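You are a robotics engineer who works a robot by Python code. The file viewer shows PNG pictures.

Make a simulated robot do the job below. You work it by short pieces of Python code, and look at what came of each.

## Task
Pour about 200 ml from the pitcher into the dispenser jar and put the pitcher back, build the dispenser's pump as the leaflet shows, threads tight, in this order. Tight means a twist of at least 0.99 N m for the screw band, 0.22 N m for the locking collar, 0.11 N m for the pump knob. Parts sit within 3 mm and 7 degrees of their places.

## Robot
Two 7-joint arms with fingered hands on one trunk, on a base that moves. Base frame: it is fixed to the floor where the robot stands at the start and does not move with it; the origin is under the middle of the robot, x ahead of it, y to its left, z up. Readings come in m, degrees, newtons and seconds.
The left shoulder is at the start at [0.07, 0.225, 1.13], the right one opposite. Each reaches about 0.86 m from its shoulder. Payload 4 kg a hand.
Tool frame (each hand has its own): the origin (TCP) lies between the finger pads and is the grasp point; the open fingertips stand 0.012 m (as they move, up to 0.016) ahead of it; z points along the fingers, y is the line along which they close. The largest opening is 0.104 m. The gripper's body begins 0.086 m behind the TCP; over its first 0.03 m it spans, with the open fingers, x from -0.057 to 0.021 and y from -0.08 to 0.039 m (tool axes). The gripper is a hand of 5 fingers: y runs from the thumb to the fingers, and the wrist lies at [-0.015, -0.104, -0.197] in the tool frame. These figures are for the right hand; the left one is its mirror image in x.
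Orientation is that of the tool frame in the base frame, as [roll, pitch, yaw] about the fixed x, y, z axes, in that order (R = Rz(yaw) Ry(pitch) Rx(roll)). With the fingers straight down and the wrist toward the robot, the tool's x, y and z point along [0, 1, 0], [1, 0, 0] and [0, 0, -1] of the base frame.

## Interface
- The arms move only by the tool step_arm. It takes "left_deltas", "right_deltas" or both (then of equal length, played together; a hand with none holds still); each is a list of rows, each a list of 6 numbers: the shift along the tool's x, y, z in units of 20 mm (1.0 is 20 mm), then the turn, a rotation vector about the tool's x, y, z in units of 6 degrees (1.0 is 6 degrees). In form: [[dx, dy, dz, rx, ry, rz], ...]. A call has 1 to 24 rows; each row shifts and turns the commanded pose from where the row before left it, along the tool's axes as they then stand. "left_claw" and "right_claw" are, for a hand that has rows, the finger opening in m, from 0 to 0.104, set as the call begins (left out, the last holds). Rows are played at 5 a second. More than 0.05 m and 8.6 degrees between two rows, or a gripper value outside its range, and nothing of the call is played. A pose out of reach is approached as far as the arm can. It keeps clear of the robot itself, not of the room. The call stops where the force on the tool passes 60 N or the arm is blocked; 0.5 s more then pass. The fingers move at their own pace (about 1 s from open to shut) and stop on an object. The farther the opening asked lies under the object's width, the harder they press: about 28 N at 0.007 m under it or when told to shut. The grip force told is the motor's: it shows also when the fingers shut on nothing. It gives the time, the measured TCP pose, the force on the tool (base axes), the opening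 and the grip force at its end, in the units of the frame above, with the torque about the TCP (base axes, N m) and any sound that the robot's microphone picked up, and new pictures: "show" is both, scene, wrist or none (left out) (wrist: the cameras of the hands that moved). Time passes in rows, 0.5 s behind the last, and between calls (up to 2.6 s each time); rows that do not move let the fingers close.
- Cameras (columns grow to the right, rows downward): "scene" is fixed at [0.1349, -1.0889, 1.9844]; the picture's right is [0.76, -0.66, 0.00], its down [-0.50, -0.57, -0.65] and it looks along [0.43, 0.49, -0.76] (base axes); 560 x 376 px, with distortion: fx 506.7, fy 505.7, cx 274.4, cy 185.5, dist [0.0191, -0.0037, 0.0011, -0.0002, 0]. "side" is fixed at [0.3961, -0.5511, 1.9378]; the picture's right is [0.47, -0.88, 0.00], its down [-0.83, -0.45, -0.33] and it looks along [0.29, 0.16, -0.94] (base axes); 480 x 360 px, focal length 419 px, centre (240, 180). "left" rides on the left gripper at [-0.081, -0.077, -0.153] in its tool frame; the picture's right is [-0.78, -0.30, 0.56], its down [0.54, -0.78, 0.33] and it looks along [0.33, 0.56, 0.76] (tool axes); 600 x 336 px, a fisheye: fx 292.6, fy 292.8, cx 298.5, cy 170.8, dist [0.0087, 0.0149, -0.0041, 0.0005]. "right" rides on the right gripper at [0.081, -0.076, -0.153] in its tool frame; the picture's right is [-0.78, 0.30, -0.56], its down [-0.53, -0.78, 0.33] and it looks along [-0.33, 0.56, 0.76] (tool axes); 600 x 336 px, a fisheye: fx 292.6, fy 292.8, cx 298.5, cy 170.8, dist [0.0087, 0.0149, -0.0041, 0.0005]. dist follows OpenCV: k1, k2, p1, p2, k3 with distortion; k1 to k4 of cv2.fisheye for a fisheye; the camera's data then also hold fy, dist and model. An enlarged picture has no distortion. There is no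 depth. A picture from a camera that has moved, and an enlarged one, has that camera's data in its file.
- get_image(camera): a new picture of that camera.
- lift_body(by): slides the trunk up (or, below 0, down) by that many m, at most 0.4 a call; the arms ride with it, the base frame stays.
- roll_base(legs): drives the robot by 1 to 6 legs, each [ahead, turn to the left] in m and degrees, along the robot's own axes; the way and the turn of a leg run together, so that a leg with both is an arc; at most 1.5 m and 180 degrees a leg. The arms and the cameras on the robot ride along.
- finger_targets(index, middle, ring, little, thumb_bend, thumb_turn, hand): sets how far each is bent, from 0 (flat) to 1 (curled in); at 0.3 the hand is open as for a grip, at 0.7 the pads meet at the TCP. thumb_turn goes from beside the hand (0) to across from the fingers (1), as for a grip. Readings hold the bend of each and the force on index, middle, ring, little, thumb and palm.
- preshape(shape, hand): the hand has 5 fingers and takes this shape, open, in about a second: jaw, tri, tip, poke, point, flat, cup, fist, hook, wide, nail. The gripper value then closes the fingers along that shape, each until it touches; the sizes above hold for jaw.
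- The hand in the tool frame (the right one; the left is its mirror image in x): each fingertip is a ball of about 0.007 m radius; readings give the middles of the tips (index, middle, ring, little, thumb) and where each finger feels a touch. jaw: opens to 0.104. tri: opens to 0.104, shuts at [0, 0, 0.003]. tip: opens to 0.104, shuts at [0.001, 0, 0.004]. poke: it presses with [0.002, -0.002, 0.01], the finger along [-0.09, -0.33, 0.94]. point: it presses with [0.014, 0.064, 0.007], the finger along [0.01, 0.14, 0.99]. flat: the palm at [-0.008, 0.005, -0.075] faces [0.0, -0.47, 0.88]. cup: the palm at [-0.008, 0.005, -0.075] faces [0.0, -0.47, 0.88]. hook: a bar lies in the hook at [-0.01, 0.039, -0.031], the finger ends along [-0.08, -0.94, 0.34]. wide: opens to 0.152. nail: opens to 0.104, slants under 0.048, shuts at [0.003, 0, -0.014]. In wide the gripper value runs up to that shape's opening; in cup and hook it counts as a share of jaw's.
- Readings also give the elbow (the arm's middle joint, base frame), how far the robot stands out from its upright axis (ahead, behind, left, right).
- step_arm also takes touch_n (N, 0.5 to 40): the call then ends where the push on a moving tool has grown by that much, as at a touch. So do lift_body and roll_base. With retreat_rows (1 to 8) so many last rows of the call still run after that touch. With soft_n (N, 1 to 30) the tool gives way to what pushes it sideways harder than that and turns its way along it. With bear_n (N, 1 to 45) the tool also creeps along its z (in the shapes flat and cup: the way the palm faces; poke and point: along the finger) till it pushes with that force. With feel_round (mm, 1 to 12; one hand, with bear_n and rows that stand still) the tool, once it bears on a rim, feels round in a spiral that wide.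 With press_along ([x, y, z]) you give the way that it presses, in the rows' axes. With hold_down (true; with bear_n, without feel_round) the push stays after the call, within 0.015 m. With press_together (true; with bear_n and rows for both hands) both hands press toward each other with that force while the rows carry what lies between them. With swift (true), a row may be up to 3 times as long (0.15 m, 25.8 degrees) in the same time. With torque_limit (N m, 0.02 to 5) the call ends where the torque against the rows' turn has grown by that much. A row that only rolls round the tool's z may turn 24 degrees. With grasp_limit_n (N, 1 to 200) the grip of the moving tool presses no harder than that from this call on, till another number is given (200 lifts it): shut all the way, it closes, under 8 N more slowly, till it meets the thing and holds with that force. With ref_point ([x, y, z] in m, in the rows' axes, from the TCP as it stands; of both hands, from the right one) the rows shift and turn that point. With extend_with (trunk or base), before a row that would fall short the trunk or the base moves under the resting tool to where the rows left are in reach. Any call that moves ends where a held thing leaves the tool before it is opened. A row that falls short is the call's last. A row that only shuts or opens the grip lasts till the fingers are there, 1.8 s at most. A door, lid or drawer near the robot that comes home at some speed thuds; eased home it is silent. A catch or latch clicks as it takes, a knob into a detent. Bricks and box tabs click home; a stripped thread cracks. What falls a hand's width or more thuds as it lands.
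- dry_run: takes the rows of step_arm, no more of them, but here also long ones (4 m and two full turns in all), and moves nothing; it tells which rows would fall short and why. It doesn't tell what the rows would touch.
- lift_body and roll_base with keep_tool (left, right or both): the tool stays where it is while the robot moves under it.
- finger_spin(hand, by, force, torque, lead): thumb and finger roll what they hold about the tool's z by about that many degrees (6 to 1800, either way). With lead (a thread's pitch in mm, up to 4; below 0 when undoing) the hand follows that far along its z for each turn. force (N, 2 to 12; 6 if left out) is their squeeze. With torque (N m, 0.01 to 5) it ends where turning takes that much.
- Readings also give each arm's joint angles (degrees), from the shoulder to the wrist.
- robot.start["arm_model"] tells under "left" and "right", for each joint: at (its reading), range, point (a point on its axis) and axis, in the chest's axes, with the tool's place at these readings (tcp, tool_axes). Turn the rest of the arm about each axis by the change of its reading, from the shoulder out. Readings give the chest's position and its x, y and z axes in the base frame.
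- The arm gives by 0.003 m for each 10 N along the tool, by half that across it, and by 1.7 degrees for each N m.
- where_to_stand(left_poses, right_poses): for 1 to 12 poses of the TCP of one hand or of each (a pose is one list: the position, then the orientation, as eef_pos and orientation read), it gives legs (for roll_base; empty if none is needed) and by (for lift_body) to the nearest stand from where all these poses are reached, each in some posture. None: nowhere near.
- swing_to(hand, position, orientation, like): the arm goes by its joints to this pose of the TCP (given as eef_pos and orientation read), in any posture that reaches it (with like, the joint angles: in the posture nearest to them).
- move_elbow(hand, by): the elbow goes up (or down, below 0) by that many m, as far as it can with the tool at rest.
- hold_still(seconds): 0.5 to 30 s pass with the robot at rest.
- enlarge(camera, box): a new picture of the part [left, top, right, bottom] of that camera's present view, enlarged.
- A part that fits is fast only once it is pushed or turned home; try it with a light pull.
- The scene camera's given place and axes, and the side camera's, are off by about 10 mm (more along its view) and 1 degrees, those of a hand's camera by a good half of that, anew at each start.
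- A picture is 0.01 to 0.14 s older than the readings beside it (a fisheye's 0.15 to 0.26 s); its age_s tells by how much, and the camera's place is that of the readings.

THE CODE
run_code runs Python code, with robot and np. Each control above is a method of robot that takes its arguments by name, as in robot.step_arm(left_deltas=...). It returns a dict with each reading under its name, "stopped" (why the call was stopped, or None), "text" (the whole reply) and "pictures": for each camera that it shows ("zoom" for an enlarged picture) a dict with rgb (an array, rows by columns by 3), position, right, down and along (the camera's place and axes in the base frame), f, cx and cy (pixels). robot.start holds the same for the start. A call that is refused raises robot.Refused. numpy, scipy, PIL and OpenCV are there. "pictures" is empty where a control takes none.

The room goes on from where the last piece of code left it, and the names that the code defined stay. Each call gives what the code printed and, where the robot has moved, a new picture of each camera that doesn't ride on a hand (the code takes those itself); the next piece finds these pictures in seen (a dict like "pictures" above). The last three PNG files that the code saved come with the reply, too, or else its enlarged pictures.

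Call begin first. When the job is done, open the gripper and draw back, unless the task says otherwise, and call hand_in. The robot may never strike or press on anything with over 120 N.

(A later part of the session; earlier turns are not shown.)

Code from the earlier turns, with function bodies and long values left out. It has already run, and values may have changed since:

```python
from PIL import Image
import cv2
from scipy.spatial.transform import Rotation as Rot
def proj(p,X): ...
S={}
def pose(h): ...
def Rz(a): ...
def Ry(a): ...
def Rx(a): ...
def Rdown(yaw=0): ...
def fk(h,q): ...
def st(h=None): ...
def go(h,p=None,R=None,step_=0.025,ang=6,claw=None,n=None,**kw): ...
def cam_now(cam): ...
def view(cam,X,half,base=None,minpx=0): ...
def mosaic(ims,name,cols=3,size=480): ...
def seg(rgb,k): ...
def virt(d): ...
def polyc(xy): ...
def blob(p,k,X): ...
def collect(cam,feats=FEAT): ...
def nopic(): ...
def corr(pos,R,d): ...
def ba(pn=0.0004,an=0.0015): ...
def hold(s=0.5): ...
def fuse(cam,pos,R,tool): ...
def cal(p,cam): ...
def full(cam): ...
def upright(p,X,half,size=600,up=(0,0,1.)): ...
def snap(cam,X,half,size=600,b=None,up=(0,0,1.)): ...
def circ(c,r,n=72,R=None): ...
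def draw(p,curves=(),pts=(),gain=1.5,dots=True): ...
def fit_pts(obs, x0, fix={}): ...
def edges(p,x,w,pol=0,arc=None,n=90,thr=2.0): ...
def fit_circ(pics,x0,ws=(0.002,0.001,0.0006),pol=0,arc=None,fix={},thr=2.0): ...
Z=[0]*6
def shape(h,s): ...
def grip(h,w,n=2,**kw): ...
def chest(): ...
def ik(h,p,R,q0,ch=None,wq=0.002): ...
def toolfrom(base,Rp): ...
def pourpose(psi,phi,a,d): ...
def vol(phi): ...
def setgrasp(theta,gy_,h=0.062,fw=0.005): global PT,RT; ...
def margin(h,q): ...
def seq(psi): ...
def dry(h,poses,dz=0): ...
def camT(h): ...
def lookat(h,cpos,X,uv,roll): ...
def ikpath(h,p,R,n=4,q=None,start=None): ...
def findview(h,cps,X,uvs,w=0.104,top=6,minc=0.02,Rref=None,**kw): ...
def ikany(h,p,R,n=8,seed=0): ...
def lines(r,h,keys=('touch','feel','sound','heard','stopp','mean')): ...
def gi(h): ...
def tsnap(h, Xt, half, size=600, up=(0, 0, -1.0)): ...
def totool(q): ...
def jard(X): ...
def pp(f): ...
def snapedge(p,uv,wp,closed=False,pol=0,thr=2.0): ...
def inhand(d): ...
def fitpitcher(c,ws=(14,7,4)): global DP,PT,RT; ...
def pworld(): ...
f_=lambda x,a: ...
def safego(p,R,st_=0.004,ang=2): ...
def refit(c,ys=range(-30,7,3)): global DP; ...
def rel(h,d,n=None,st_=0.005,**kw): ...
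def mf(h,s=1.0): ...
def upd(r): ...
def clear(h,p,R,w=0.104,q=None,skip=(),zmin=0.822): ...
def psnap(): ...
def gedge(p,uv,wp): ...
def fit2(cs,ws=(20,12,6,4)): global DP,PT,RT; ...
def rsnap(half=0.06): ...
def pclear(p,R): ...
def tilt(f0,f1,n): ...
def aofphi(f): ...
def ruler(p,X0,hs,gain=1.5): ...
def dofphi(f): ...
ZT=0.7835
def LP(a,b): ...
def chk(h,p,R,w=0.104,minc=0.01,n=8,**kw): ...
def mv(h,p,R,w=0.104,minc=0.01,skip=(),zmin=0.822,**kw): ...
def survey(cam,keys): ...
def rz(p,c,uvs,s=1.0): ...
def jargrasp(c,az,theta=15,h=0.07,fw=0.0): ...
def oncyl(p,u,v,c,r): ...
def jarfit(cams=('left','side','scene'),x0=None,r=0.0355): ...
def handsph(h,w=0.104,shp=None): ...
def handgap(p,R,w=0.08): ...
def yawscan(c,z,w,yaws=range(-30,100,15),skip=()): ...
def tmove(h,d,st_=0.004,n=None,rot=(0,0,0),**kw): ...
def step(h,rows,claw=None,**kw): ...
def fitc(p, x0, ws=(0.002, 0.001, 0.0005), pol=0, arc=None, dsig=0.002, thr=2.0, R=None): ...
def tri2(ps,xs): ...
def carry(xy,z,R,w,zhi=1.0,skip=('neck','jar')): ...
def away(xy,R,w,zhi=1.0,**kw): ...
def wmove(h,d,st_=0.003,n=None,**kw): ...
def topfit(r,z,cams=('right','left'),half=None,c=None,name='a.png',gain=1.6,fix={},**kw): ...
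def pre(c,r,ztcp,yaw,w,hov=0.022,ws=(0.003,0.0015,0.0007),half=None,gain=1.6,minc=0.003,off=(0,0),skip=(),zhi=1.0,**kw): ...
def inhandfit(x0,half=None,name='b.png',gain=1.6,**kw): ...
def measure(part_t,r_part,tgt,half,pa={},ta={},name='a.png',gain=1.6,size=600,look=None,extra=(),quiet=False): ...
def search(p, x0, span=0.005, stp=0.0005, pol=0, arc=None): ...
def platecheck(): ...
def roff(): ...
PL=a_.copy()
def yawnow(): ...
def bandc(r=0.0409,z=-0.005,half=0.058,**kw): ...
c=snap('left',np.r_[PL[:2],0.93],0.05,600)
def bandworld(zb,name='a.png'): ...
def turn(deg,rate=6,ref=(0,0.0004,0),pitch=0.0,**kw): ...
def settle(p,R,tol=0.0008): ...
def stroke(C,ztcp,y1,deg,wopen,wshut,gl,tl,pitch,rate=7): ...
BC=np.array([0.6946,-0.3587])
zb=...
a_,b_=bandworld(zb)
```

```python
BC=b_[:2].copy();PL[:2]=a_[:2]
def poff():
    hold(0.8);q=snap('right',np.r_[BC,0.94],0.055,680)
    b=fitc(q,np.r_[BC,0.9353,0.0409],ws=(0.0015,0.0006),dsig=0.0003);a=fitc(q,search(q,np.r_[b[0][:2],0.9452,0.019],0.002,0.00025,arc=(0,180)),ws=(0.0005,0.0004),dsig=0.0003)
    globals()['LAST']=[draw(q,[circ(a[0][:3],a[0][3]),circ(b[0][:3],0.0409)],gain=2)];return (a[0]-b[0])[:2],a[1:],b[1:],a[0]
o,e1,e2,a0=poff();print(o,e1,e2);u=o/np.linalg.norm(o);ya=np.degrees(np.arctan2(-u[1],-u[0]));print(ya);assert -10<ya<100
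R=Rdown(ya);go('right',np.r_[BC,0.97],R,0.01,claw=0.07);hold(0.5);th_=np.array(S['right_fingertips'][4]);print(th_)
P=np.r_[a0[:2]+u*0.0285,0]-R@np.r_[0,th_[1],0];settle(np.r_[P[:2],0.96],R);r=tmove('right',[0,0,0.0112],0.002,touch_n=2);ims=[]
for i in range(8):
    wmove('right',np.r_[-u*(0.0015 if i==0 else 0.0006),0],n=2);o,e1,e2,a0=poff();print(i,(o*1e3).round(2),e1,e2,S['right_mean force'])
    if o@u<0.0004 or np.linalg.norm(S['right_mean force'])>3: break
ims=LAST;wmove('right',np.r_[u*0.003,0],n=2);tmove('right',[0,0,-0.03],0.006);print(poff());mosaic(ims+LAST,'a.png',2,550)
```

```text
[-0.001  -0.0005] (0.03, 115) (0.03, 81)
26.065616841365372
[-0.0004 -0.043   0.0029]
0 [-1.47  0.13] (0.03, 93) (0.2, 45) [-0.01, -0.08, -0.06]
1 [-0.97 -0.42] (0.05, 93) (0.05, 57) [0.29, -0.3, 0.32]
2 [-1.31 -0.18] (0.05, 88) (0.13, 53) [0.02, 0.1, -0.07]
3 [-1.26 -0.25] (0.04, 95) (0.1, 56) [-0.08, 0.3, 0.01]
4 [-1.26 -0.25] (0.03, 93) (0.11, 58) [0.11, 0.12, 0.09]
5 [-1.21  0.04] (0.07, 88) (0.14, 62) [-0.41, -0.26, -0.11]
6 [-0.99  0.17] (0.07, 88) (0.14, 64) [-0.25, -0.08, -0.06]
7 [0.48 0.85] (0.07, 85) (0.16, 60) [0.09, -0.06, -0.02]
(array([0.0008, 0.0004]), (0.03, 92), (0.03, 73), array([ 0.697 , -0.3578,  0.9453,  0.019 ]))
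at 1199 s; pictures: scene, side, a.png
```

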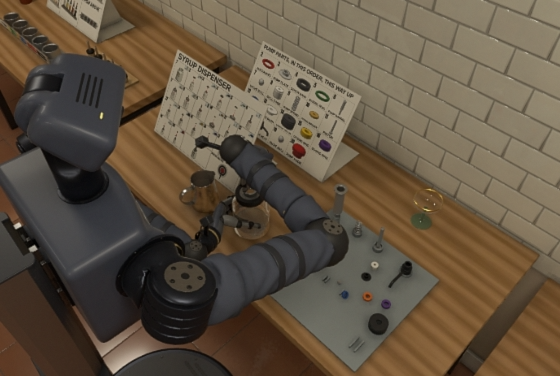

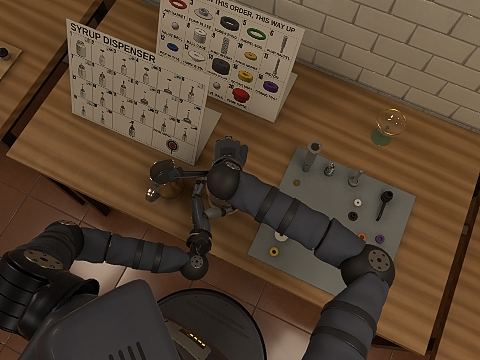

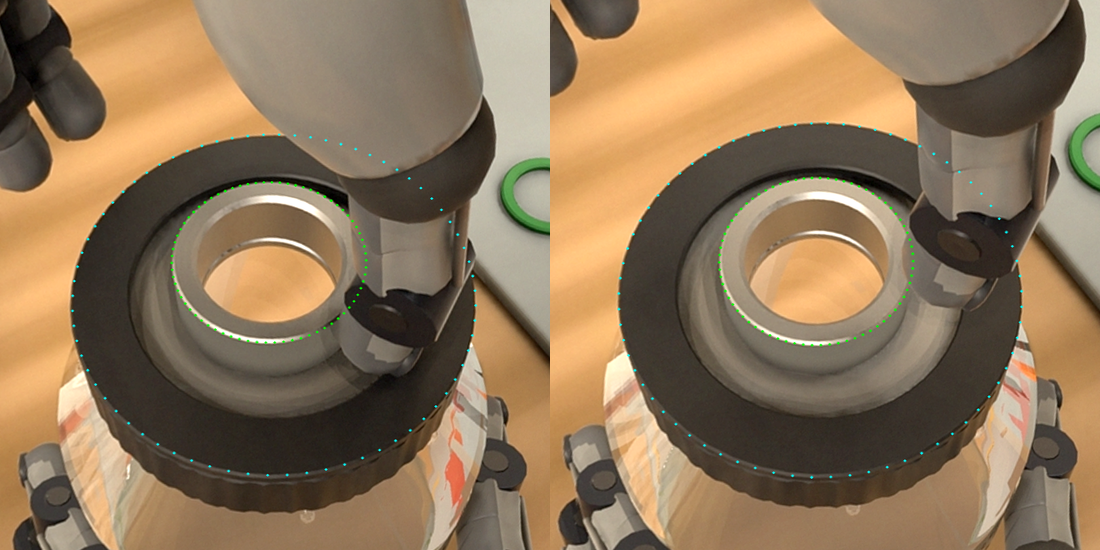

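```python
BC=np.array([0.6957,-0.3590]);go('right',np.r_[BC,0.97],Rdown(90),0.01,claw=0.1)
r=stroke(BC,0.9305,105,112,0.1,0.06,200,0.35,0.004,rate=4);print(mf('right'),S['right_moment'],S['left_moment']);gi('right');gi('left');nopic()
```

```text
gripped F [ 1.11 -1.04  0.08] [11.1, 13.4, 0.0, 0.0, 26.0, 0.0]
turned 111.8 sank 0.9 [0.6957, -0.3603, 0.9305] F [-3.0, 1.2, 0.5] M [0.0, 0.1, 0.11] LM [-0.03, -0.01, -0.08] ff [11.0, 13.1, 0.0, 0.0, 26.5, 0.0]
[-2.86  0.88 -0.16] [0.01, 0.03, 0.08] [0.03, -0.04, -0.08]
w 0.0748 gf 27.9 ff [11.0, 12.9, 0.1, 0.0, 26.5, 0.0] touch [[0.0079, 0.0411, 0.0033], [-0.0075, 0.0405, 0.0046], None, None, [0.0007, -0.0391, 0.0035]]
w 0.0973 gf 27.6 ff [25.0, 10.0, 4.3, 0.0, 40.5, 0.1] touch [[-0.0086, 0.0485, -0.0176], [0.0111, 0.0513, 0.0054], [0.0273, 0.0504, 0.0021], None, [-0.0019, -0.0483, -0.0203]]
at 1214 s; pictures: scene, side, n.png
```

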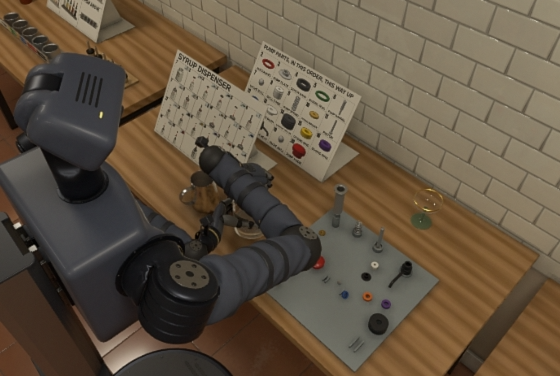

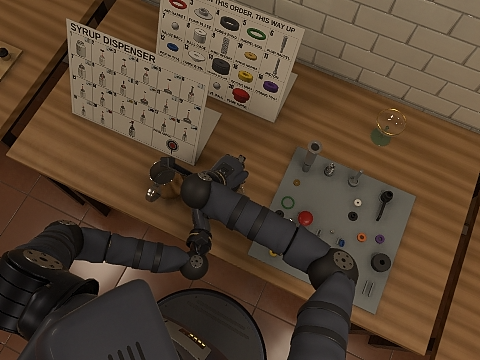

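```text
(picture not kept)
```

```python
BC=np.array([0.6955,-0.3592])
r=stroke(BC,0.9298,105,112,0.1,0.06,200,0.35,0.004,rate=4);print(mf('right'),S['right_moment'],S['left_moment']);gi('right');gi('left')
c=snap('left',np.r_[BC,0.925],0.055,500);Image.fromarray(draw(c,gain=2)).save('a.png')
```

```text
gripped F [ 1.12 -2.39 -0.03] [13.1, 12.3, 0.1, 0.0, 28.2, 0.1]
STOP: stopped in row 8 (right hand): the torque grew by the amount asked
turned 27.6 sank -2.5 [0.6979, -0.3599, 0.9322] F [1.4, -6.9, 8.8] M [-0.42, -0.04, 0.23] LM [-0.06, -0.12, -0.14] ff [0.0, 0.1, 0.0, 0.0, 0.1, 0.0]
[ 2.83 -3.2   2.74] [0.04, 0.0, 0.19] [-0.02, -0.09, -0.18]
w 0.0597 gf 11.7 ff [0.1, 0.0, 0.0, 0.0, 0.0, 0.0] touch None
w 0.0973 gf 27.5 ff [25.1, 9.3, 4.2, 0.1, 39.6, 0.0] touch [[-0.0075, 0.0478, -0.0163], [0.0108, 0.0502, 0.0052], [0.0265, 0.049, 0.0009], None, [-0.0009, -0.0477, -0.0203]]
at 1225 s; pictures: scene, side, a.png
```

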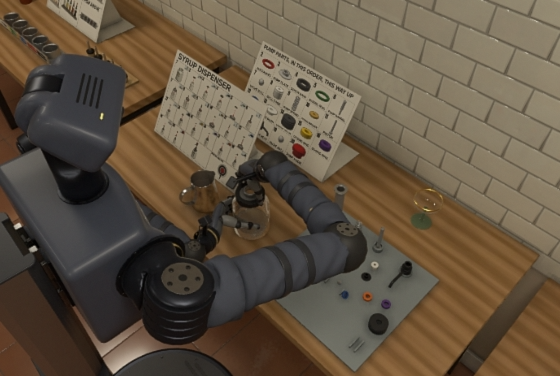

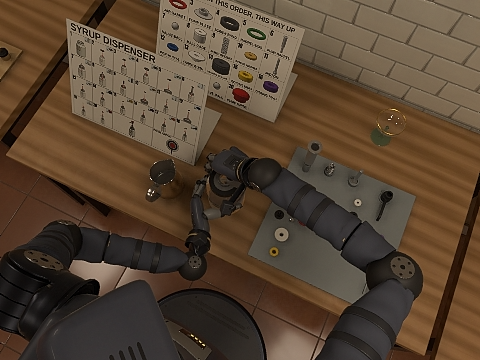

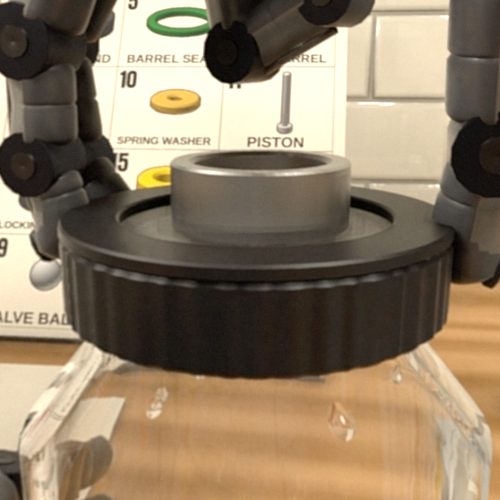

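```python
r=hold(1);print('\n'.join(l for l in r['text'].split('\n') if not l.startswith('left')))
p,R=pose('right');T=p+np.array(S['right_fingertips'])@R.T
q=snap('right',np.r_[BC,0.935],0.062,700);c=snap('left',np.r_[BC,0.94],0.068,700);mosaic([draw(q,pts=T,gain=2.3),draw(c,pts=T,gain=2.3)],'a.png',2,700)
print([round(np.hypot(*(t[:2]-BC)),4) for t in T],T[:,2])
```

```text
clock: 1225.9
right_eef_pos: [0.6982, -0.3601, 0.9324]
right_orientation: [179.4, 0.3, 166.9]
right_wrist_force: [4.0, -2.0, 0.2]
right_mean force: [2.86, -2.85, 1.88]
right_moment: [0.07, -0.01, 0.18]
right_gripper_width: 0.0632
right_grasp_force: 12.5
right_shape: tri
right_bend: [0.42, 0.42, 1.0, 1.0, 0.49, 1.0]
right_finger forces: [0.0, 0.1, 0.0, 0.1, 0.1, 0.1]
right_fingertips: [[0.0107, 0.0437, 0.0035], [-0.0082, 0.0433, 0.004], [-0.0243, -0.0061, -0.064], [-0.0368, -0.0056, -0.0684], [-0.0067, -0.0427, 0.0015]]
right_joint angles: [74.6, 13.3, -96.8, 89.0, 73.9, -42.0, 1.1]
right_elbow: [0.6057, -0.7595, 1.188]
trunk travel left (down, up): [-0.772, 0.168]
robot x, y, heading: [0.2182, -0.4732, -0.2]
stands out: [0.541, 0.27, 0.433, 0.345]
chest position: [0.2211, -0.4776, 1.2773]
chest axes: [[1.0, -0.0052, 0.0001], [0.0052, 1.0, 0.0004], [-0.0001, -0.0004, 1.0]]
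[np.float64(0.0442), np.float64(0.0445), np.float64(0.0277), np.float64(0.0398), np.float64(0.044)] [0.9293 0.9289 0.9965 1.0009 0.9305]
at 1226 s; pictures: scene, side, a.png
```

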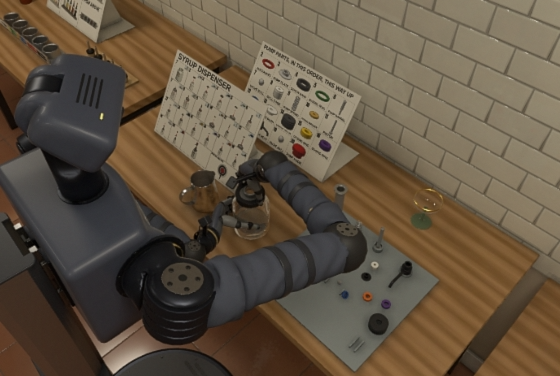

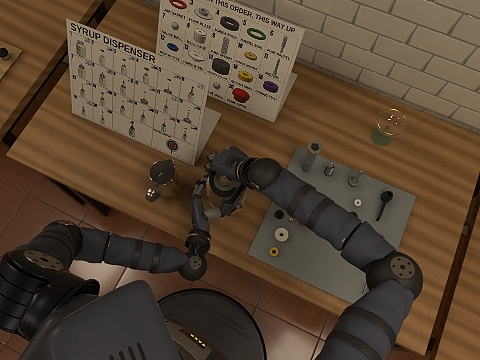

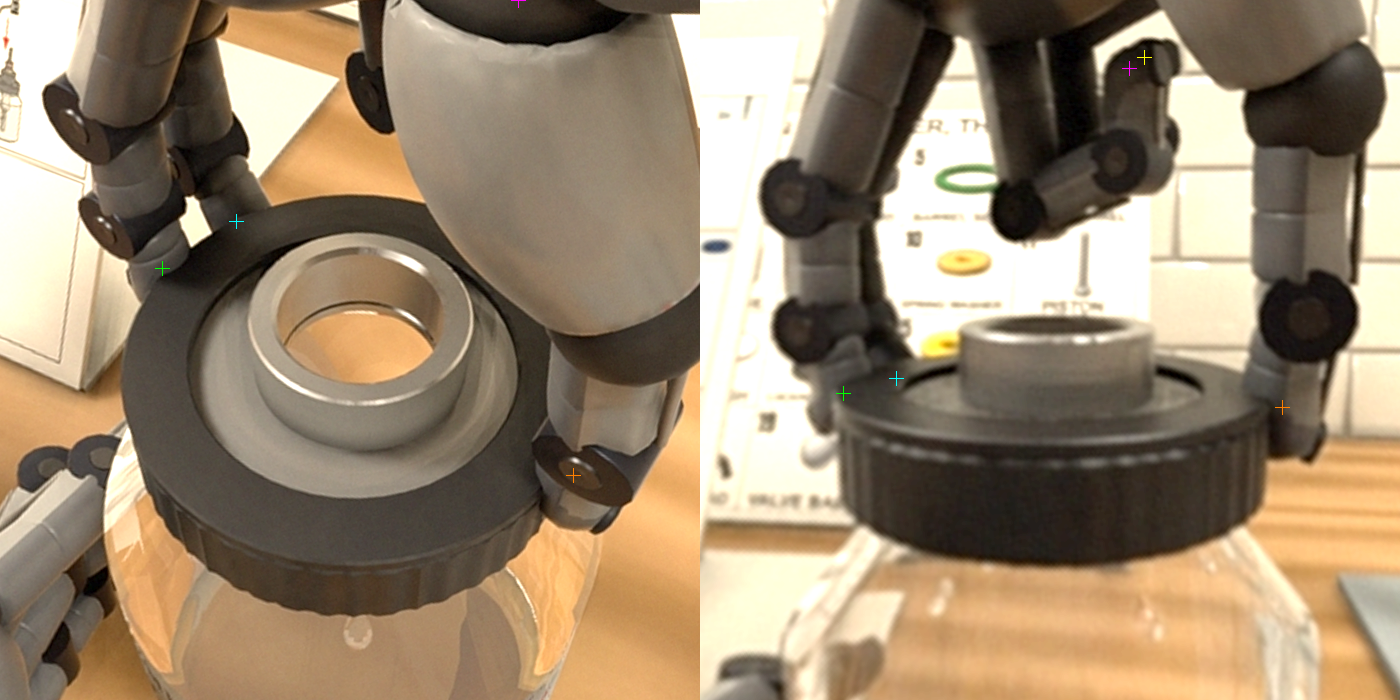

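```python
for i in range(4): hold(0.5);print(S['right_finger forces'],S['right_wrist_force'],S['right_moment'],S['right_gripper_width'],S['right_grasp_force'])
grip('right',0.1,3);print(mf('right'),S['right_moment'],S['left_moment']);go('right',np.r_[BC,0.975],Rdown(60),0.008);hold(1);PL[:2]=BC;a_,b_=bandworld(0.9338);BC=b_[:2].copy()
R1=Rdown(90);go('right',np.r_[BC,0.96],R1,0.01);settle(np.r_[BC,0.9285]-R1@[0,0.0004,0],R1);grip('right',0.06,3,grasp_limit_n=10)
for i in range(4): hold(0.5);print(S['right_finger forces'],S['right_wrist_force'],S['right_moment'],S['right_gripper_width'],S['right_grasp_force'])
gi('right');print(S['right_fingertips'])
```

```text
[0.0, 0.0, 0.0, 0.0, 0.1, 0.1] [1.2, -7.0, 7.9] [-0.31, -0.01, 0.15] 0.0659 26.9
[0.1, 0.1, 0.0, 0.1, 0.0, 0.1] [1.9, -4.9, 3.6] [0.1, 0.07, 0.1] 0.0648 15.8
[0.0, 0.0, 0.1, 0.0, 0.0, 0.1] [2.3, -5.3, 5.8] [-0.3, -0.05, 0.11] 0.0661 27.5
[1.3, 1.2, 0.0, 0.0, 3.1, 0.0] [4.2, -2.6, 0.4] [0.12, -0.05, 0.09] 0.0622 11.6
[-0.1  -0.12 -0.14] [0.01, 0.0, 0.01] [0.08, -0.16, 0.02]
R boss (array([ 0.6973, -0.3615,  0.9461,  0.0183]), 0.08, 46) band (array([ 0.6962, -0.3609,  0.9343,  0.0409]), 0.05, 73) 
L boss (array([ 0.6973, -0.362 ,  0.945 ,  0.019 ]), 0.22, 46) band (array([ 0.6964, -0.3612,  0.9341,  0.041 ]), 0.05, 44) 
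band below boss top mm 10.9
[3.9, 3.8, 0.1, 0.0, 6.2, 0.0] [-0.6, 2.3, -0.4] [0.03, 0.0, 0.01] 0.0836 9.9
[3.9, 3.7, 0.1, 0.0, 6.2, 0.0] [-0.3, 0.9, -0.8] [0.04, -0.03, 0.02] 0.0836 10.3
[3.9, 3.8, 0.0, 0.0, 6.2, 0.0] [-0.1, 2.3, -0.6] [0.03, -0.03, 0.01] 0.0836 10.1
[3.9, 3.6, 0.0, 0.1, 6.1, 0.0] [-0.9, 2.3, -0.2] [0.03, -0.01, 0.06] 0.0836 10.0
w 0.0836 gf 10.0 ff [3.9, 3.6, 0.0, 0.1, 6.1, 0.0] touch [[0.0067, 0.0384, 0.0042], [-0.0097, 0.0387, 0.0042], None, None, [0.0002, -0.0417, -0.0045]]
[[0.0088, 0.0435, 0.0036], [-0.0091, 0.0447, 0.0038], [-0.0247, -0.0046, -0.0655], [-0.0366, -0.0048, -0.0712], [0.0004, -0.0468, 0.0047]]
at 1243 s; pictures: scene, side, a.png
```

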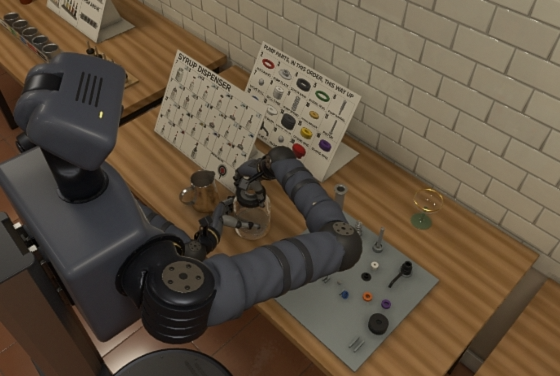

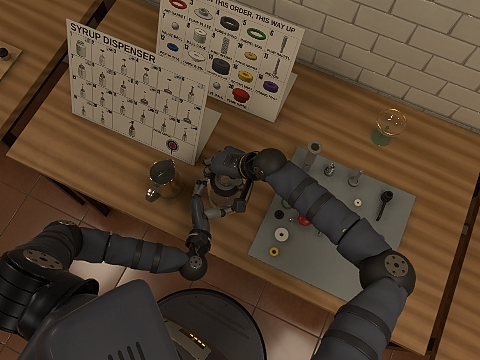

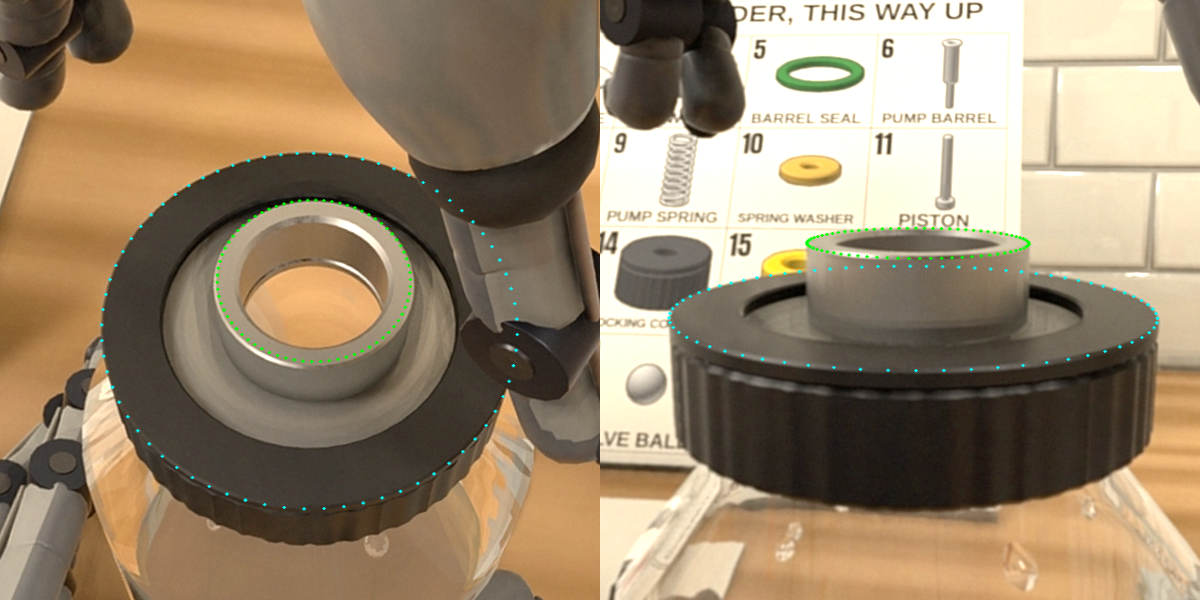

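```python
grip('right',0.1,2);shape('right','tri');print(S['right_fingertips']);R1=Rdown(90);settle(np.r_[BC,0.9293]-R1@[0,0.0004,0],R1)
grip('right',0.06,3,grasp_limit_n=200);print(mf('right',0.6));gi('right')
def creep(deg,n,target,ref=(0,0.0004,0),pitch=0.004):
    for i in range(n):
        r=step('right',[[0,0,pitch*deg/360/0.02,0,0,deg/6],Z],ref_point=list(ref));m=[]
        for k in range(2): m.append((S['right_moment'][2],S['left_moment'][2]));hold(0.5) if k==0 else None
        m=np.mean(m,0);print('yaw %.1f'%yawnow(),'Mz %.2f L %.2f'%tuple(m),'F',S['right_mean force'],'ff',S['right_finger forces'],'gf',S['right_grasp_force'])
        if m[0]>=target or r['stopped'] or sum(S['right_finger forces'])<3: break
    return m[0]
creep(2.5,8,0.9);nopic()
```

```text
[[0.0088, 0.0565, 0.0026], [-0.009, 0.0594, 0.0039], [-0.0247, -0.0071, -0.0548], [-0.0372, -0.0081, -0.0623], [0.0004, -0.0594, 0.0012]]
[-0.69  1.16  0.1 ]
w 0.0839 gf 27.4 ff [12.8, 12.4, 0.0, 0.0, 24.2, 0.0] touch [[0.0079, 0.04, 0.0044], [-0.0085, 0.0401, 0.0044], None, None, [0.0, -0.041, -0.0023]]
yaw 87.9 Mz 0.17 L -0.08 F [-1.3, 1.12, 0.16] ff [12.7, 12.2, 0.0, 0.1, 23.9, 0.1] gf 27.9
yaw 85.6 Mz 0.29 L -0.17 F [-0.84, 1.25, 0.27] ff [12.9, 11.9, 0.0, 0.0, 23.8, 0.0] gf 28.1
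yaw 83.1 Mz 0.32 L -0.20 F [-0.65, 1.07, -0.57] ff [13.0, 12.4, 0.0, 0.1, 23.9, 0.0] gf 28.1
yaw 80.8 Mz 0.40 L -0.32 F [0.21, 0.0, -1.65] ff [13.1, 12.1, 0.1, 0.0, 24.4, 0.0] gf 28.3
yaw 78.2 Mz 0.46 L -0.39 F [0.39, 1.22, -2.62] ff [13.4, 12.5, 0.0, 0.0, 23.9, 0.1] gf 28.0
yaw 76.1 Mz 0.54 L -0.50 F [-0.29, 0.85, -1.8] ff [13.3, 12.0, 0.0, 0.1, 23.4, 0.0] gf 27.8
yaw 72.9 Mz 0.29 L -0.14 F [-6.79, 3.56, 1.4] ff [0.0, 0.1, 0.1, 0.0, 0.0, 0.1] gf 1.2
at 1259 s; pictures: scene, side, n.png
```

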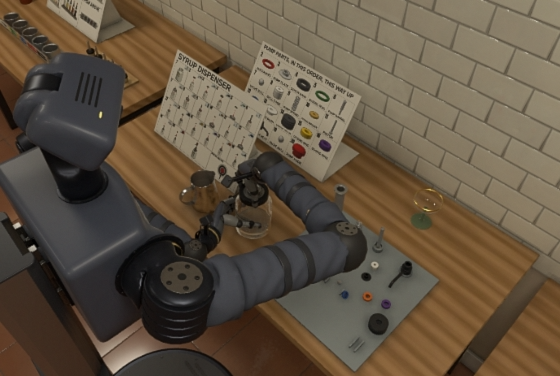

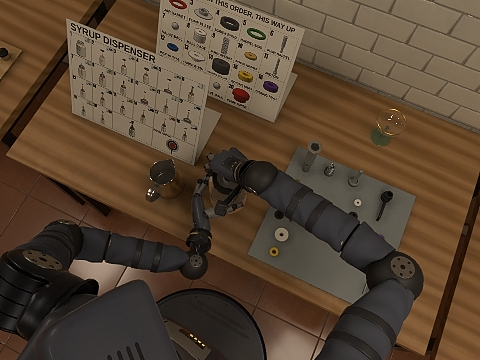

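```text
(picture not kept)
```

```python
print(S['right_fingertips'],S['right_gripper_width'],S['right_eef_pos']);gi('left');print(S['left_fingertips'])
c0=snap('left',np.r_[BC,0.925],0.075,600);q0=snap('right',np.r_[BC,0.935],0.065,600)
grip('right',0.1,3);print(mf('right'),S['right_moment'],S['left_moment'],S['left_mean force']);gi('left');gi('right')
c=snap('left',np.r_[BC,0.925],0.075,600);mosaic([draw(q0,gain=2),draw(c0,[circ([*BC,0.934],0.041)],gain=1.8),draw(c,[circ([*BC,0.934],0.041)],gain=1.8)],'a.png',3,600)
```

```text
[[0.0124, 0.0365, 0.0044], [-0.0087, 0.0429, 0.0034], [-0.025, -0.0073, -0.0593], [-0.0369, -0.0061, -0.0658], [0.0023, -0.0436, 0.0027]] 0.0669 [0.6932, -0.3592, 0.9335]
w 0.0955 gf 28.4 ff [24.6, 8.3, 3.1, 0.0, 33.9, 0.1] touch [[-0.0079, 0.047, -0.0105], [0.0109, 0.0473, 0.0066], [0.0267, 0.0468, 0.0011], None, [-0.0034, -0.0495, -0.0168]]
[[-0.0071, 0.0559, 0.0034], [0.0113, 0.0534, 0.0057], [0.0276, 0.0521, 0.002], [0.0432, 0.0581, -0.0199], [-0.0017, -0.0583, 0.0012]]
[ -3.7  -14.67  18.83] [0.41, -0.05, 0.09] [-0.85, 0.16, -0.05] [3.71, 10.09, -0.22]
w 0.095 gf 28.4 ff [23.1, 9.6, 2.3, 0.0, 23.8, 0.0] touch [[-0.0077, 0.0492, -0.0112], [0.0103, 0.0502, 0.0058], [0.0266, 0.0481, 0.0025], None, [-0.0017, -0.051, 0.0007]]
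w 0.0764 gf 0.1 ff [0.1, 0.0, 0.1, 0.2, 0.1, 0.0] touch None
at 1269 s; pictures: scene, side, a.png
```

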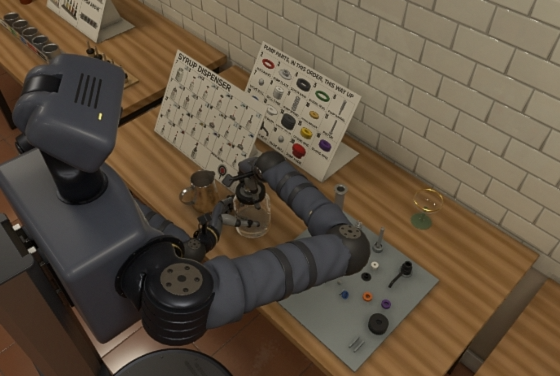

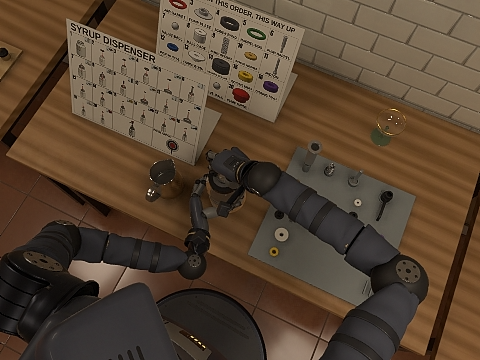

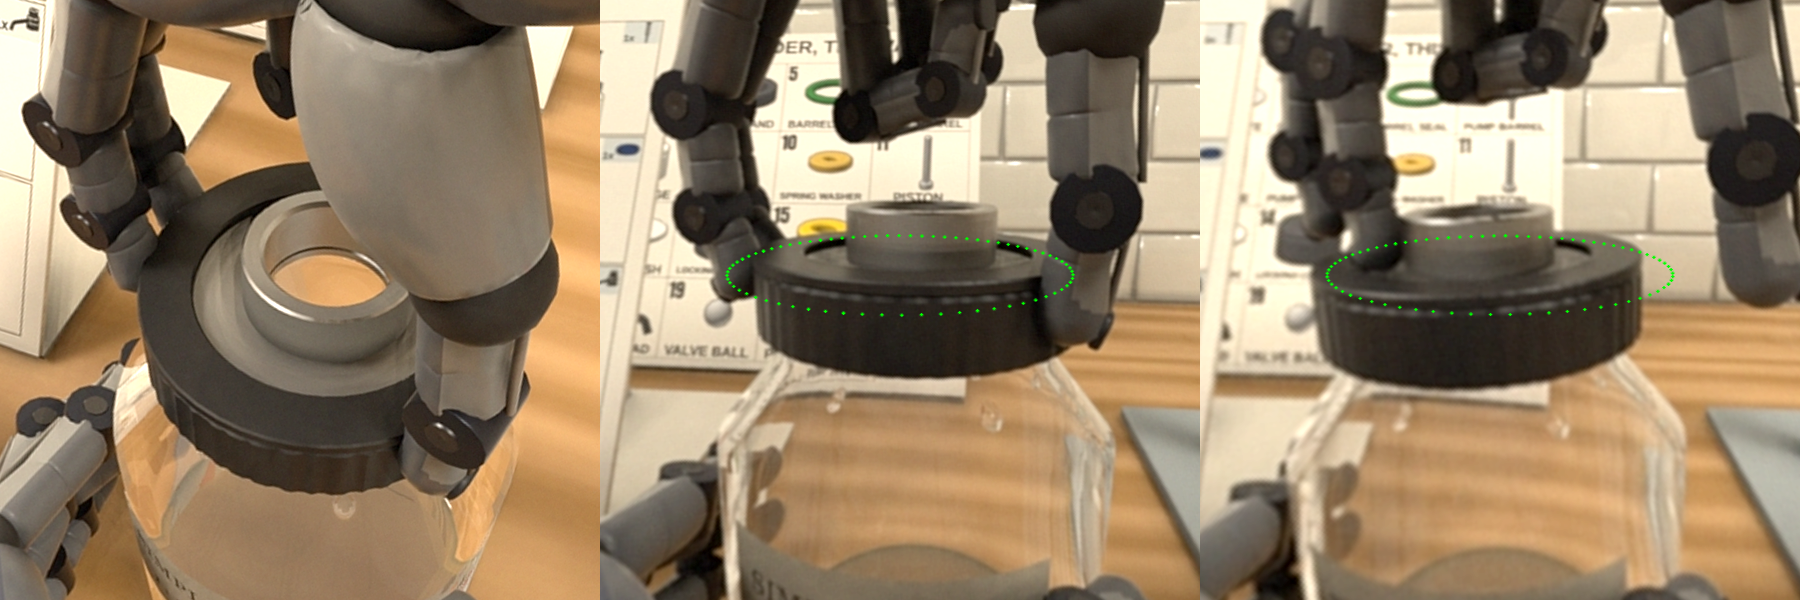

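```python
print(S['right_fingertips'])
r=step('right',[[0,0,-0.15,0,0,0]]*5,0.076);print(mf('right'),S['right_eef_pos'],S['left_mean force'],S['left_moment'],S['right_fingertips']);gi('left')
if np.linalg.norm(S['right_mean force'])<3: tmove('right',[0,0,-0.03],0.006);grip('right',0.1,2)
hold(1);c=snap('left',np.r_[BC,0.91],0.08,600);s_=snap('scene',np.r_[BC,0.86],0.11,600);mosaic([draw(c,[circ([*BC,0.934],0.041)],gain=1.8),draw(s_,[circ([*BC,0.934],0.041),circ([*BC,ZT],0.05)])],'a.png',2,600);st()
```

```text
[[0.0064, 0.0292, 0.0064], [-0.0087, 0.0577, 0.0042], [-0.0247, -0.0066, -0.0556], [-0.0369, -0.0084, -0.0628], [-0.0003, -0.0587, 0.0019]]
[-0.09  0.03 -0.04] [0.6971, -0.3621, 0.9444] [-0.52, 3.85, 0.28] [0.03, -0.16, 0.01] [[0.0073, 0.0452, 0.0044], [-0.0094, 0.0447, 0.0044], [-0.0247, -0.0066, -0.0556], [-0.036, -0.0081, -0.0626], [0.0004, -0.0458, 0.0031]]
w 0.095 gf 28.2 ff [20.0, 8.2, 2.4, 0.1, 26.8, 0.0] touch [[-0.0079, 0.0466, -0.0098], [0.01, 0.0483, 0.0066], [0.0282, 0.0466, 0.0022], None, [-0.0004, -0.0528, -0.0009]]
left pos [ 0.6928 -0.3586  0.855 ] ori [176.9, 75.7, 157.5] F [-2.4, -0.3, -1.3] M [0.15, -0.2, -0.01] w 0.0955 gf 27.9 ff [19.4, 7.7, 2.5, 0.0, 29.9, 0.0] q [14.1, 27.6, -75.7, 97.0, 121.5, 86.6, 5.9] t 1277.5 stop None
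right pos [ 0.6978 -0.3608  0.975 ] ori [-180.0, 0.2, 162.5] F [-0.2, -0.4, -0.1] M [0.03, 0.01, -0.01] w 0.097 gf 0.1 ff [0.0, 0.1, 0.0, 0.0, 0.0, 0.0] q [78.4, 14.2, -94.6, 93.5, 71.6, -46.9, 10.7] t 1277.5 stop None
at 1278 s; pictures: scene, side, a.png
```

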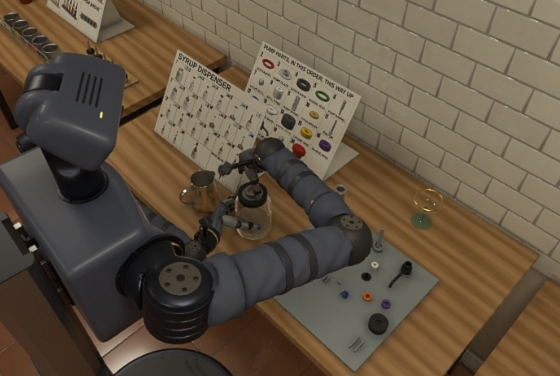

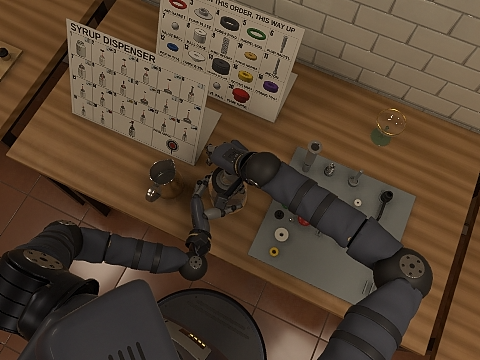

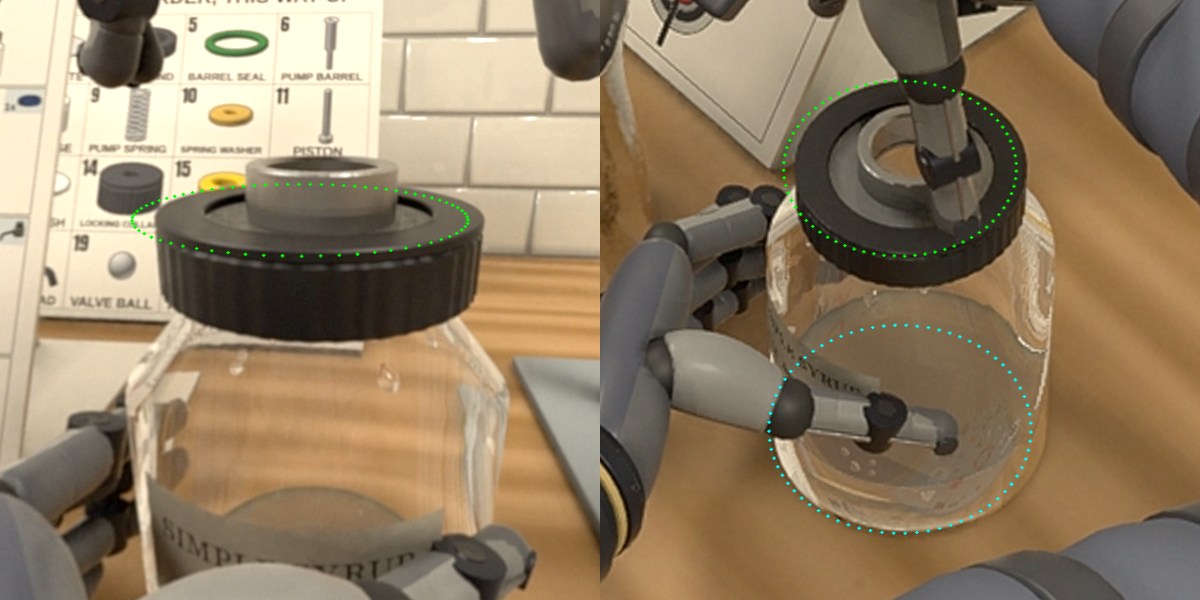

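```python
grip('left',0.105,2,grasp_limit_n=10);grip('left',0.125,3);gi('left');go('right',np.r_[BC,0.98],Rdown(60),0.008);hold(1)
PL[:2]=BC+[0.002,-0.003];a_,b_=bandworld(0.9338);BC=b_[:2].copy();PL[:2]=a_[:2]
c=snap('left',np.r_[BC,0.87],0.07,600);Image.fromarray(draw(c)).save('b.png')
R1=Rdown(60);go('right',np.r_[PL[:2],0.97],R1,claw=0.056);settle(np.r_[PL[:2],0.9475]-R1@[0,0.0004,0],R1);grip('right',0.02,4,grasp_limit_n=6)
for i in range(3): hold(0.5);print(S['right_finger forces'],S['right_wrist_force'],S['right_moment'],S['right_gripper_width'],S['right_grasp_force'])
gi('right');grip('right',0.056,2);tmove('right',[0,0,-0.025],0.006)
```

```text
w 0.1254 gf 0.1 ff [0.1, 0.1, 0.0, 0.0, 0.0, 0.0] touch None
R boss (array([ 0.6978, -0.3661,  0.9461,  0.0183]), 0.27, 37) band (array([ 0.6984, -0.365 ,  0.9335,  0.0409]), 0.03, 86) 
L boss (array([ 0.6979, -0.3656,  0.9453,  0.019 ]), 0.14, 57) band (array([ 0.6986, -0.3644,  0.9342,  0.041 ]), 0.11, 34) 
band below boss top mm 11.1
[0.0, 1.6, 0.0, 0.0, 1.1, 0.0] [1.5, 3.4, 15.4] [0.38, -0.26, 0.0] 0.0207 0.0
[0.0, 0.0, 0.1, 0.0, 0.0, 0.0] [2.7, 3.5, 5.8] [-0.17, 0.13, 0.03] 0.0208 0.0
[0.0, 0.1, 0.0, 0.0, 1.9, 0.0] [2.9, 2.9, 10.6] [0.19, -0.05, 0.0] 0.0208 0.0
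w 0.0208 gf 0.0 ff [0.0, 0.1, 0.0, 0.0, 1.9, 0.0] touch [None, None, None, None, [0.0012, -0.0188, 0.0083]]
at 1295 s; pictures: scene, side, a.png, b.png
```

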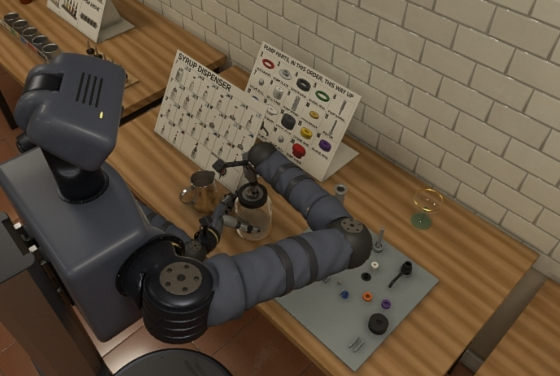

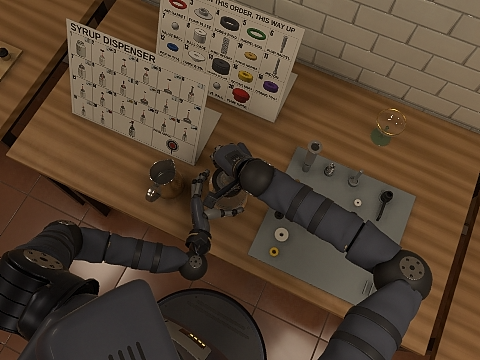

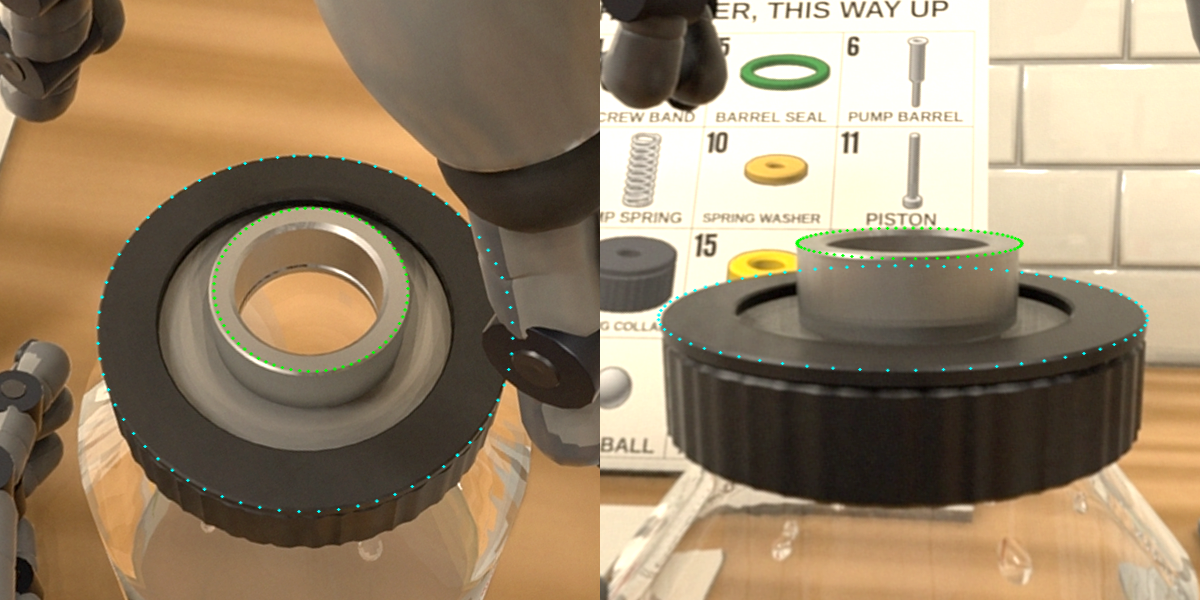

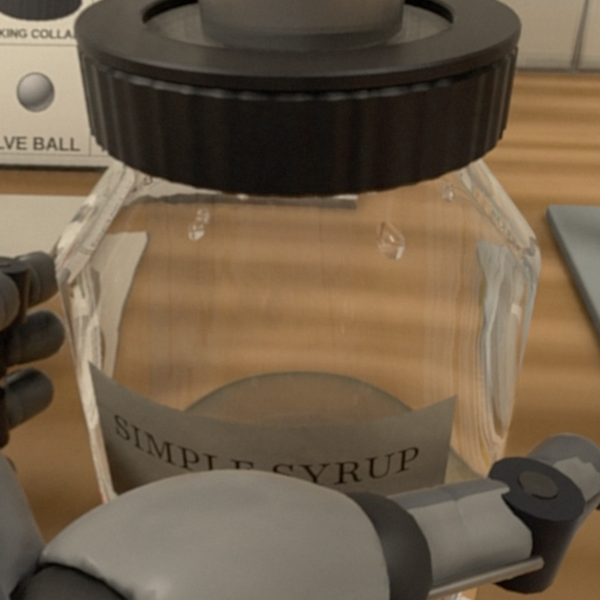

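```python
hold(1);print(S['right_eef_pos']);Ps=[]
b=cam_now('left');uv=proj(cal(b,'left'),np.r_[PL[:2],0.935])[0];box=[int(uv[0]-85),int(uv[1]-50),int(uv[0]+85),int(uv[1]+50)]
for i in range(5):
    Ps.append(robot.enlarge(camera='left',box=box)['pictures']['zoom']['rgb'].astype(np.float32));hold(0.5+0.1*i)
D=np.max([np.abs(cv2.GaussianBlur(p-Ps[0],(0,0),1.2)).mean(-1) for p in Ps[1:]],0);print(D.max(),D.mean())
mosaic([np.clip(Ps[0]*1.7,0,255).astype(np.uint8),np.repeat(np.clip(D*12,0,255).astype(np.uint8)[...,None],3,2)],'a.png',2,600)
```

```text
[0.6991, -0.3669, 0.9715]
29.869612 13.599228
at 1299 s; pictures: scene, side, a.png
```

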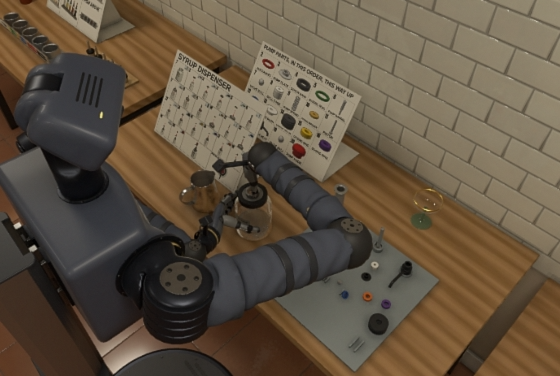

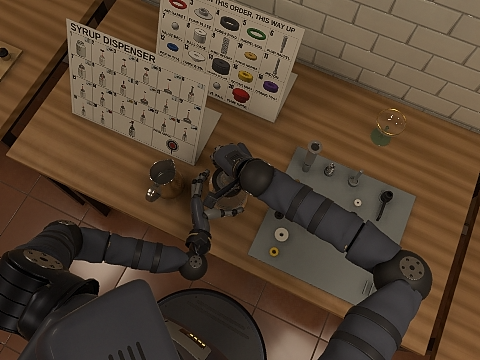

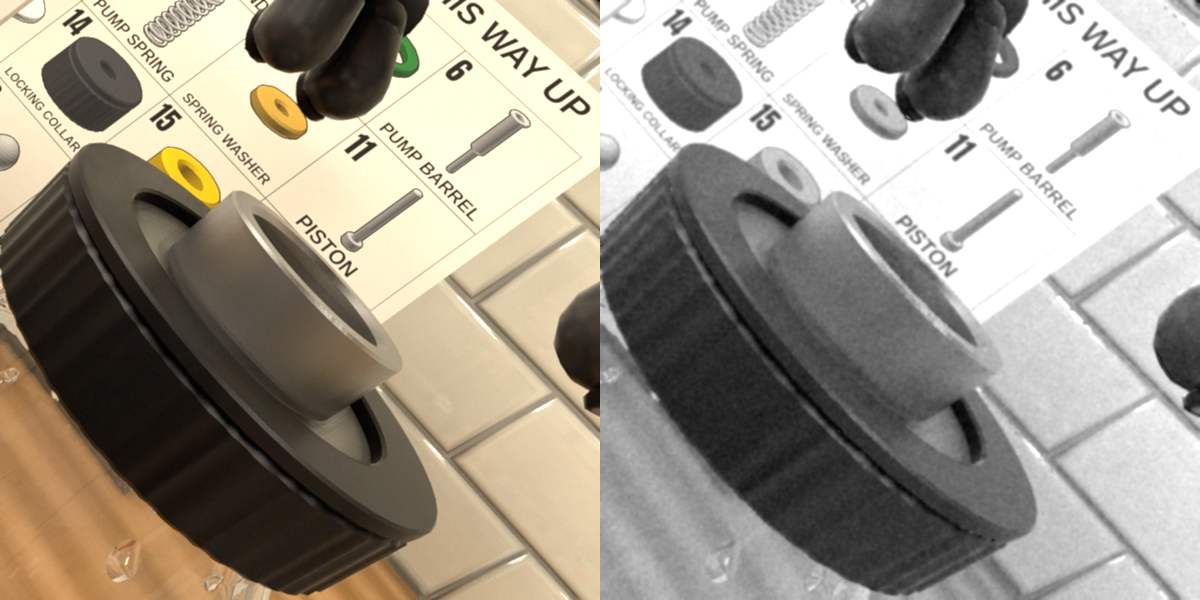

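```python
shape('right','tip');grip('right',0.1,3);R1=Rdown(60);tp=np.array(S['right_fingertips'][0]);print(tp)
def probe(rad,ztop,n=7):
    X=np.r_[PL[:2],0]+R1@[0,rad+0.0015,0];P=X-R1@np.r_[tp[:2],0];go('right',np.r_[P[:2],0.975],R1,0.01);settle(np.r_[P[:2],ztop+0.0135],R1)
    for i in range(n):
        tmove('right',[0,0,0.0006],n=1);out=[]
        for k in range(3): hold(0.5);out.append((S['right_finger forces'][0],S['right_wrist_force'][2],S['right_mean force'][2]))
        print(i,round(S['right_eef_pos'][2]-ztop,4),out,(S.get('right_touch') or [None])[0])
        if S['right_mean force'][2]>5: break
    tmove('right',[0,0,-0.02],0.006)
probe(0.035,0.9338);print();probe(0.0165,0.9458);nopic()
```

```text
[0.     0.0558 0.0036]
0 0.0143 [(0.0, -0.8, 0.14), (0.0, 0.5, 0.33), (0.0, 0.0, -0.13)] None
1 0.0129 [(0.0, 0.1, 0.33), (0.0, 0.8, -0.14), (0.0, 0.7, -0.33)] None
2 0.0129 [(0.0, 0.2, -0.46), (0.1, -0.3, 0.11), (0.0, 0.3, -0.02)] None
3 0.0112 [(0.1, 0.2, 0.34), (0.1, 0.3, 0.13), (0.1, -0.4, 0.2)] None
4 0.0114 [(0.0, 0.5, -0.05), (0.0, -0.3, 0.23), (0.1, -0.4, -0.34)] None
5 0.0098 [(0.3, 1.0, 0.45), (0.3, 0.6, 0.4), (0.3, 0.7, 0.37)] [-0.0002, 0.0573, 0.0089]
6 0.0098 [(0.3, 0.2, 0.37), (0.4, 1.0, 0.45), (0.3, -0.4, 0.35)] None

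0 0.015 [(0.0, 0.8, 0.06), (0.0, 0.1, -0.14), (0.0, 0.7, -0.03)] None
1 0.0136 [(0.1, 0.1, 0.05), (0.0, -0.8, -0.07), (0.0, 0.5, -0.27)] None
2 0.0136 [(0.1, 0.0, 0.16), (0.1, -0.3, -0.33), (0.0, -0.2, -0.05)] None
3 0.0131 [(0.0, -0.7, 0.12), (0.0, 0.5, 0.04), (0.0, 0.3, 0.17)] None
4 0.0115 [(0.0, 0.3, -0.1), (0.1, 0.5, 0.1), (0.0, 0.9, -0.1)] None
5 0.0114 [(0.0, 0.0, 0.04), (0.0, -0.3, 0.03), (0.0, -0.1, -0.23)] None
6 0.0099 [(0.1, -0.7, -0.15), (0.0, -0.3, -0.28), (0.0, -0.5, -0.28)] None
at 1339 s; pictures: scene, side, n.png
```

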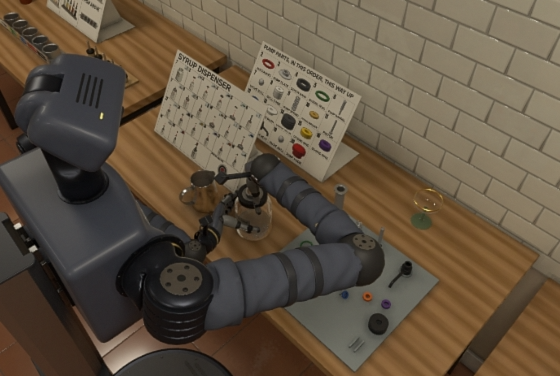

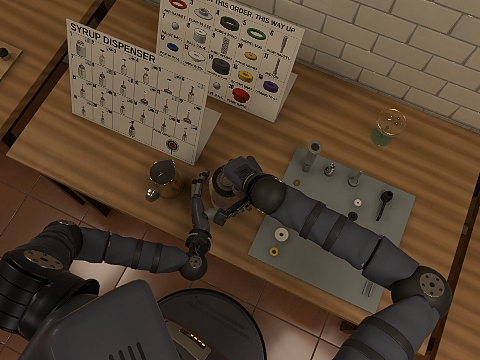

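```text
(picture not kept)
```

```python
import inspect
from PIL import Image
ims=[]
for c in ['side','left','right']:
    p=full(c); print(c,p['rgb'].shape); Image.fromarray(p['rgb']).resize((p['rgb'].shape[1]*2,p['rgb'].shape[0]*2)).save(f'{c}.png')
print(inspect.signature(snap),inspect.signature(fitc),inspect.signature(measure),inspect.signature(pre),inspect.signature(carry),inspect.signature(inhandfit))
```

```text
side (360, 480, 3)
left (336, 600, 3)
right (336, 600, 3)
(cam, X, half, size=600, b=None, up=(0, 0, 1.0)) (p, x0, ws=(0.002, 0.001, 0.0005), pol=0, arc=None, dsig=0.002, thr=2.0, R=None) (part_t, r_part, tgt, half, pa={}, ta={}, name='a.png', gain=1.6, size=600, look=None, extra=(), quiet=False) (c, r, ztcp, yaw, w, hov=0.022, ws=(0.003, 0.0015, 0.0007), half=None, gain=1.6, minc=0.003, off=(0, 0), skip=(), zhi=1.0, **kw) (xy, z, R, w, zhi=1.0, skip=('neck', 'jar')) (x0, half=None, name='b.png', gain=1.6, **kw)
at 1339 s; pictures: side.png, left.png, right.png
```

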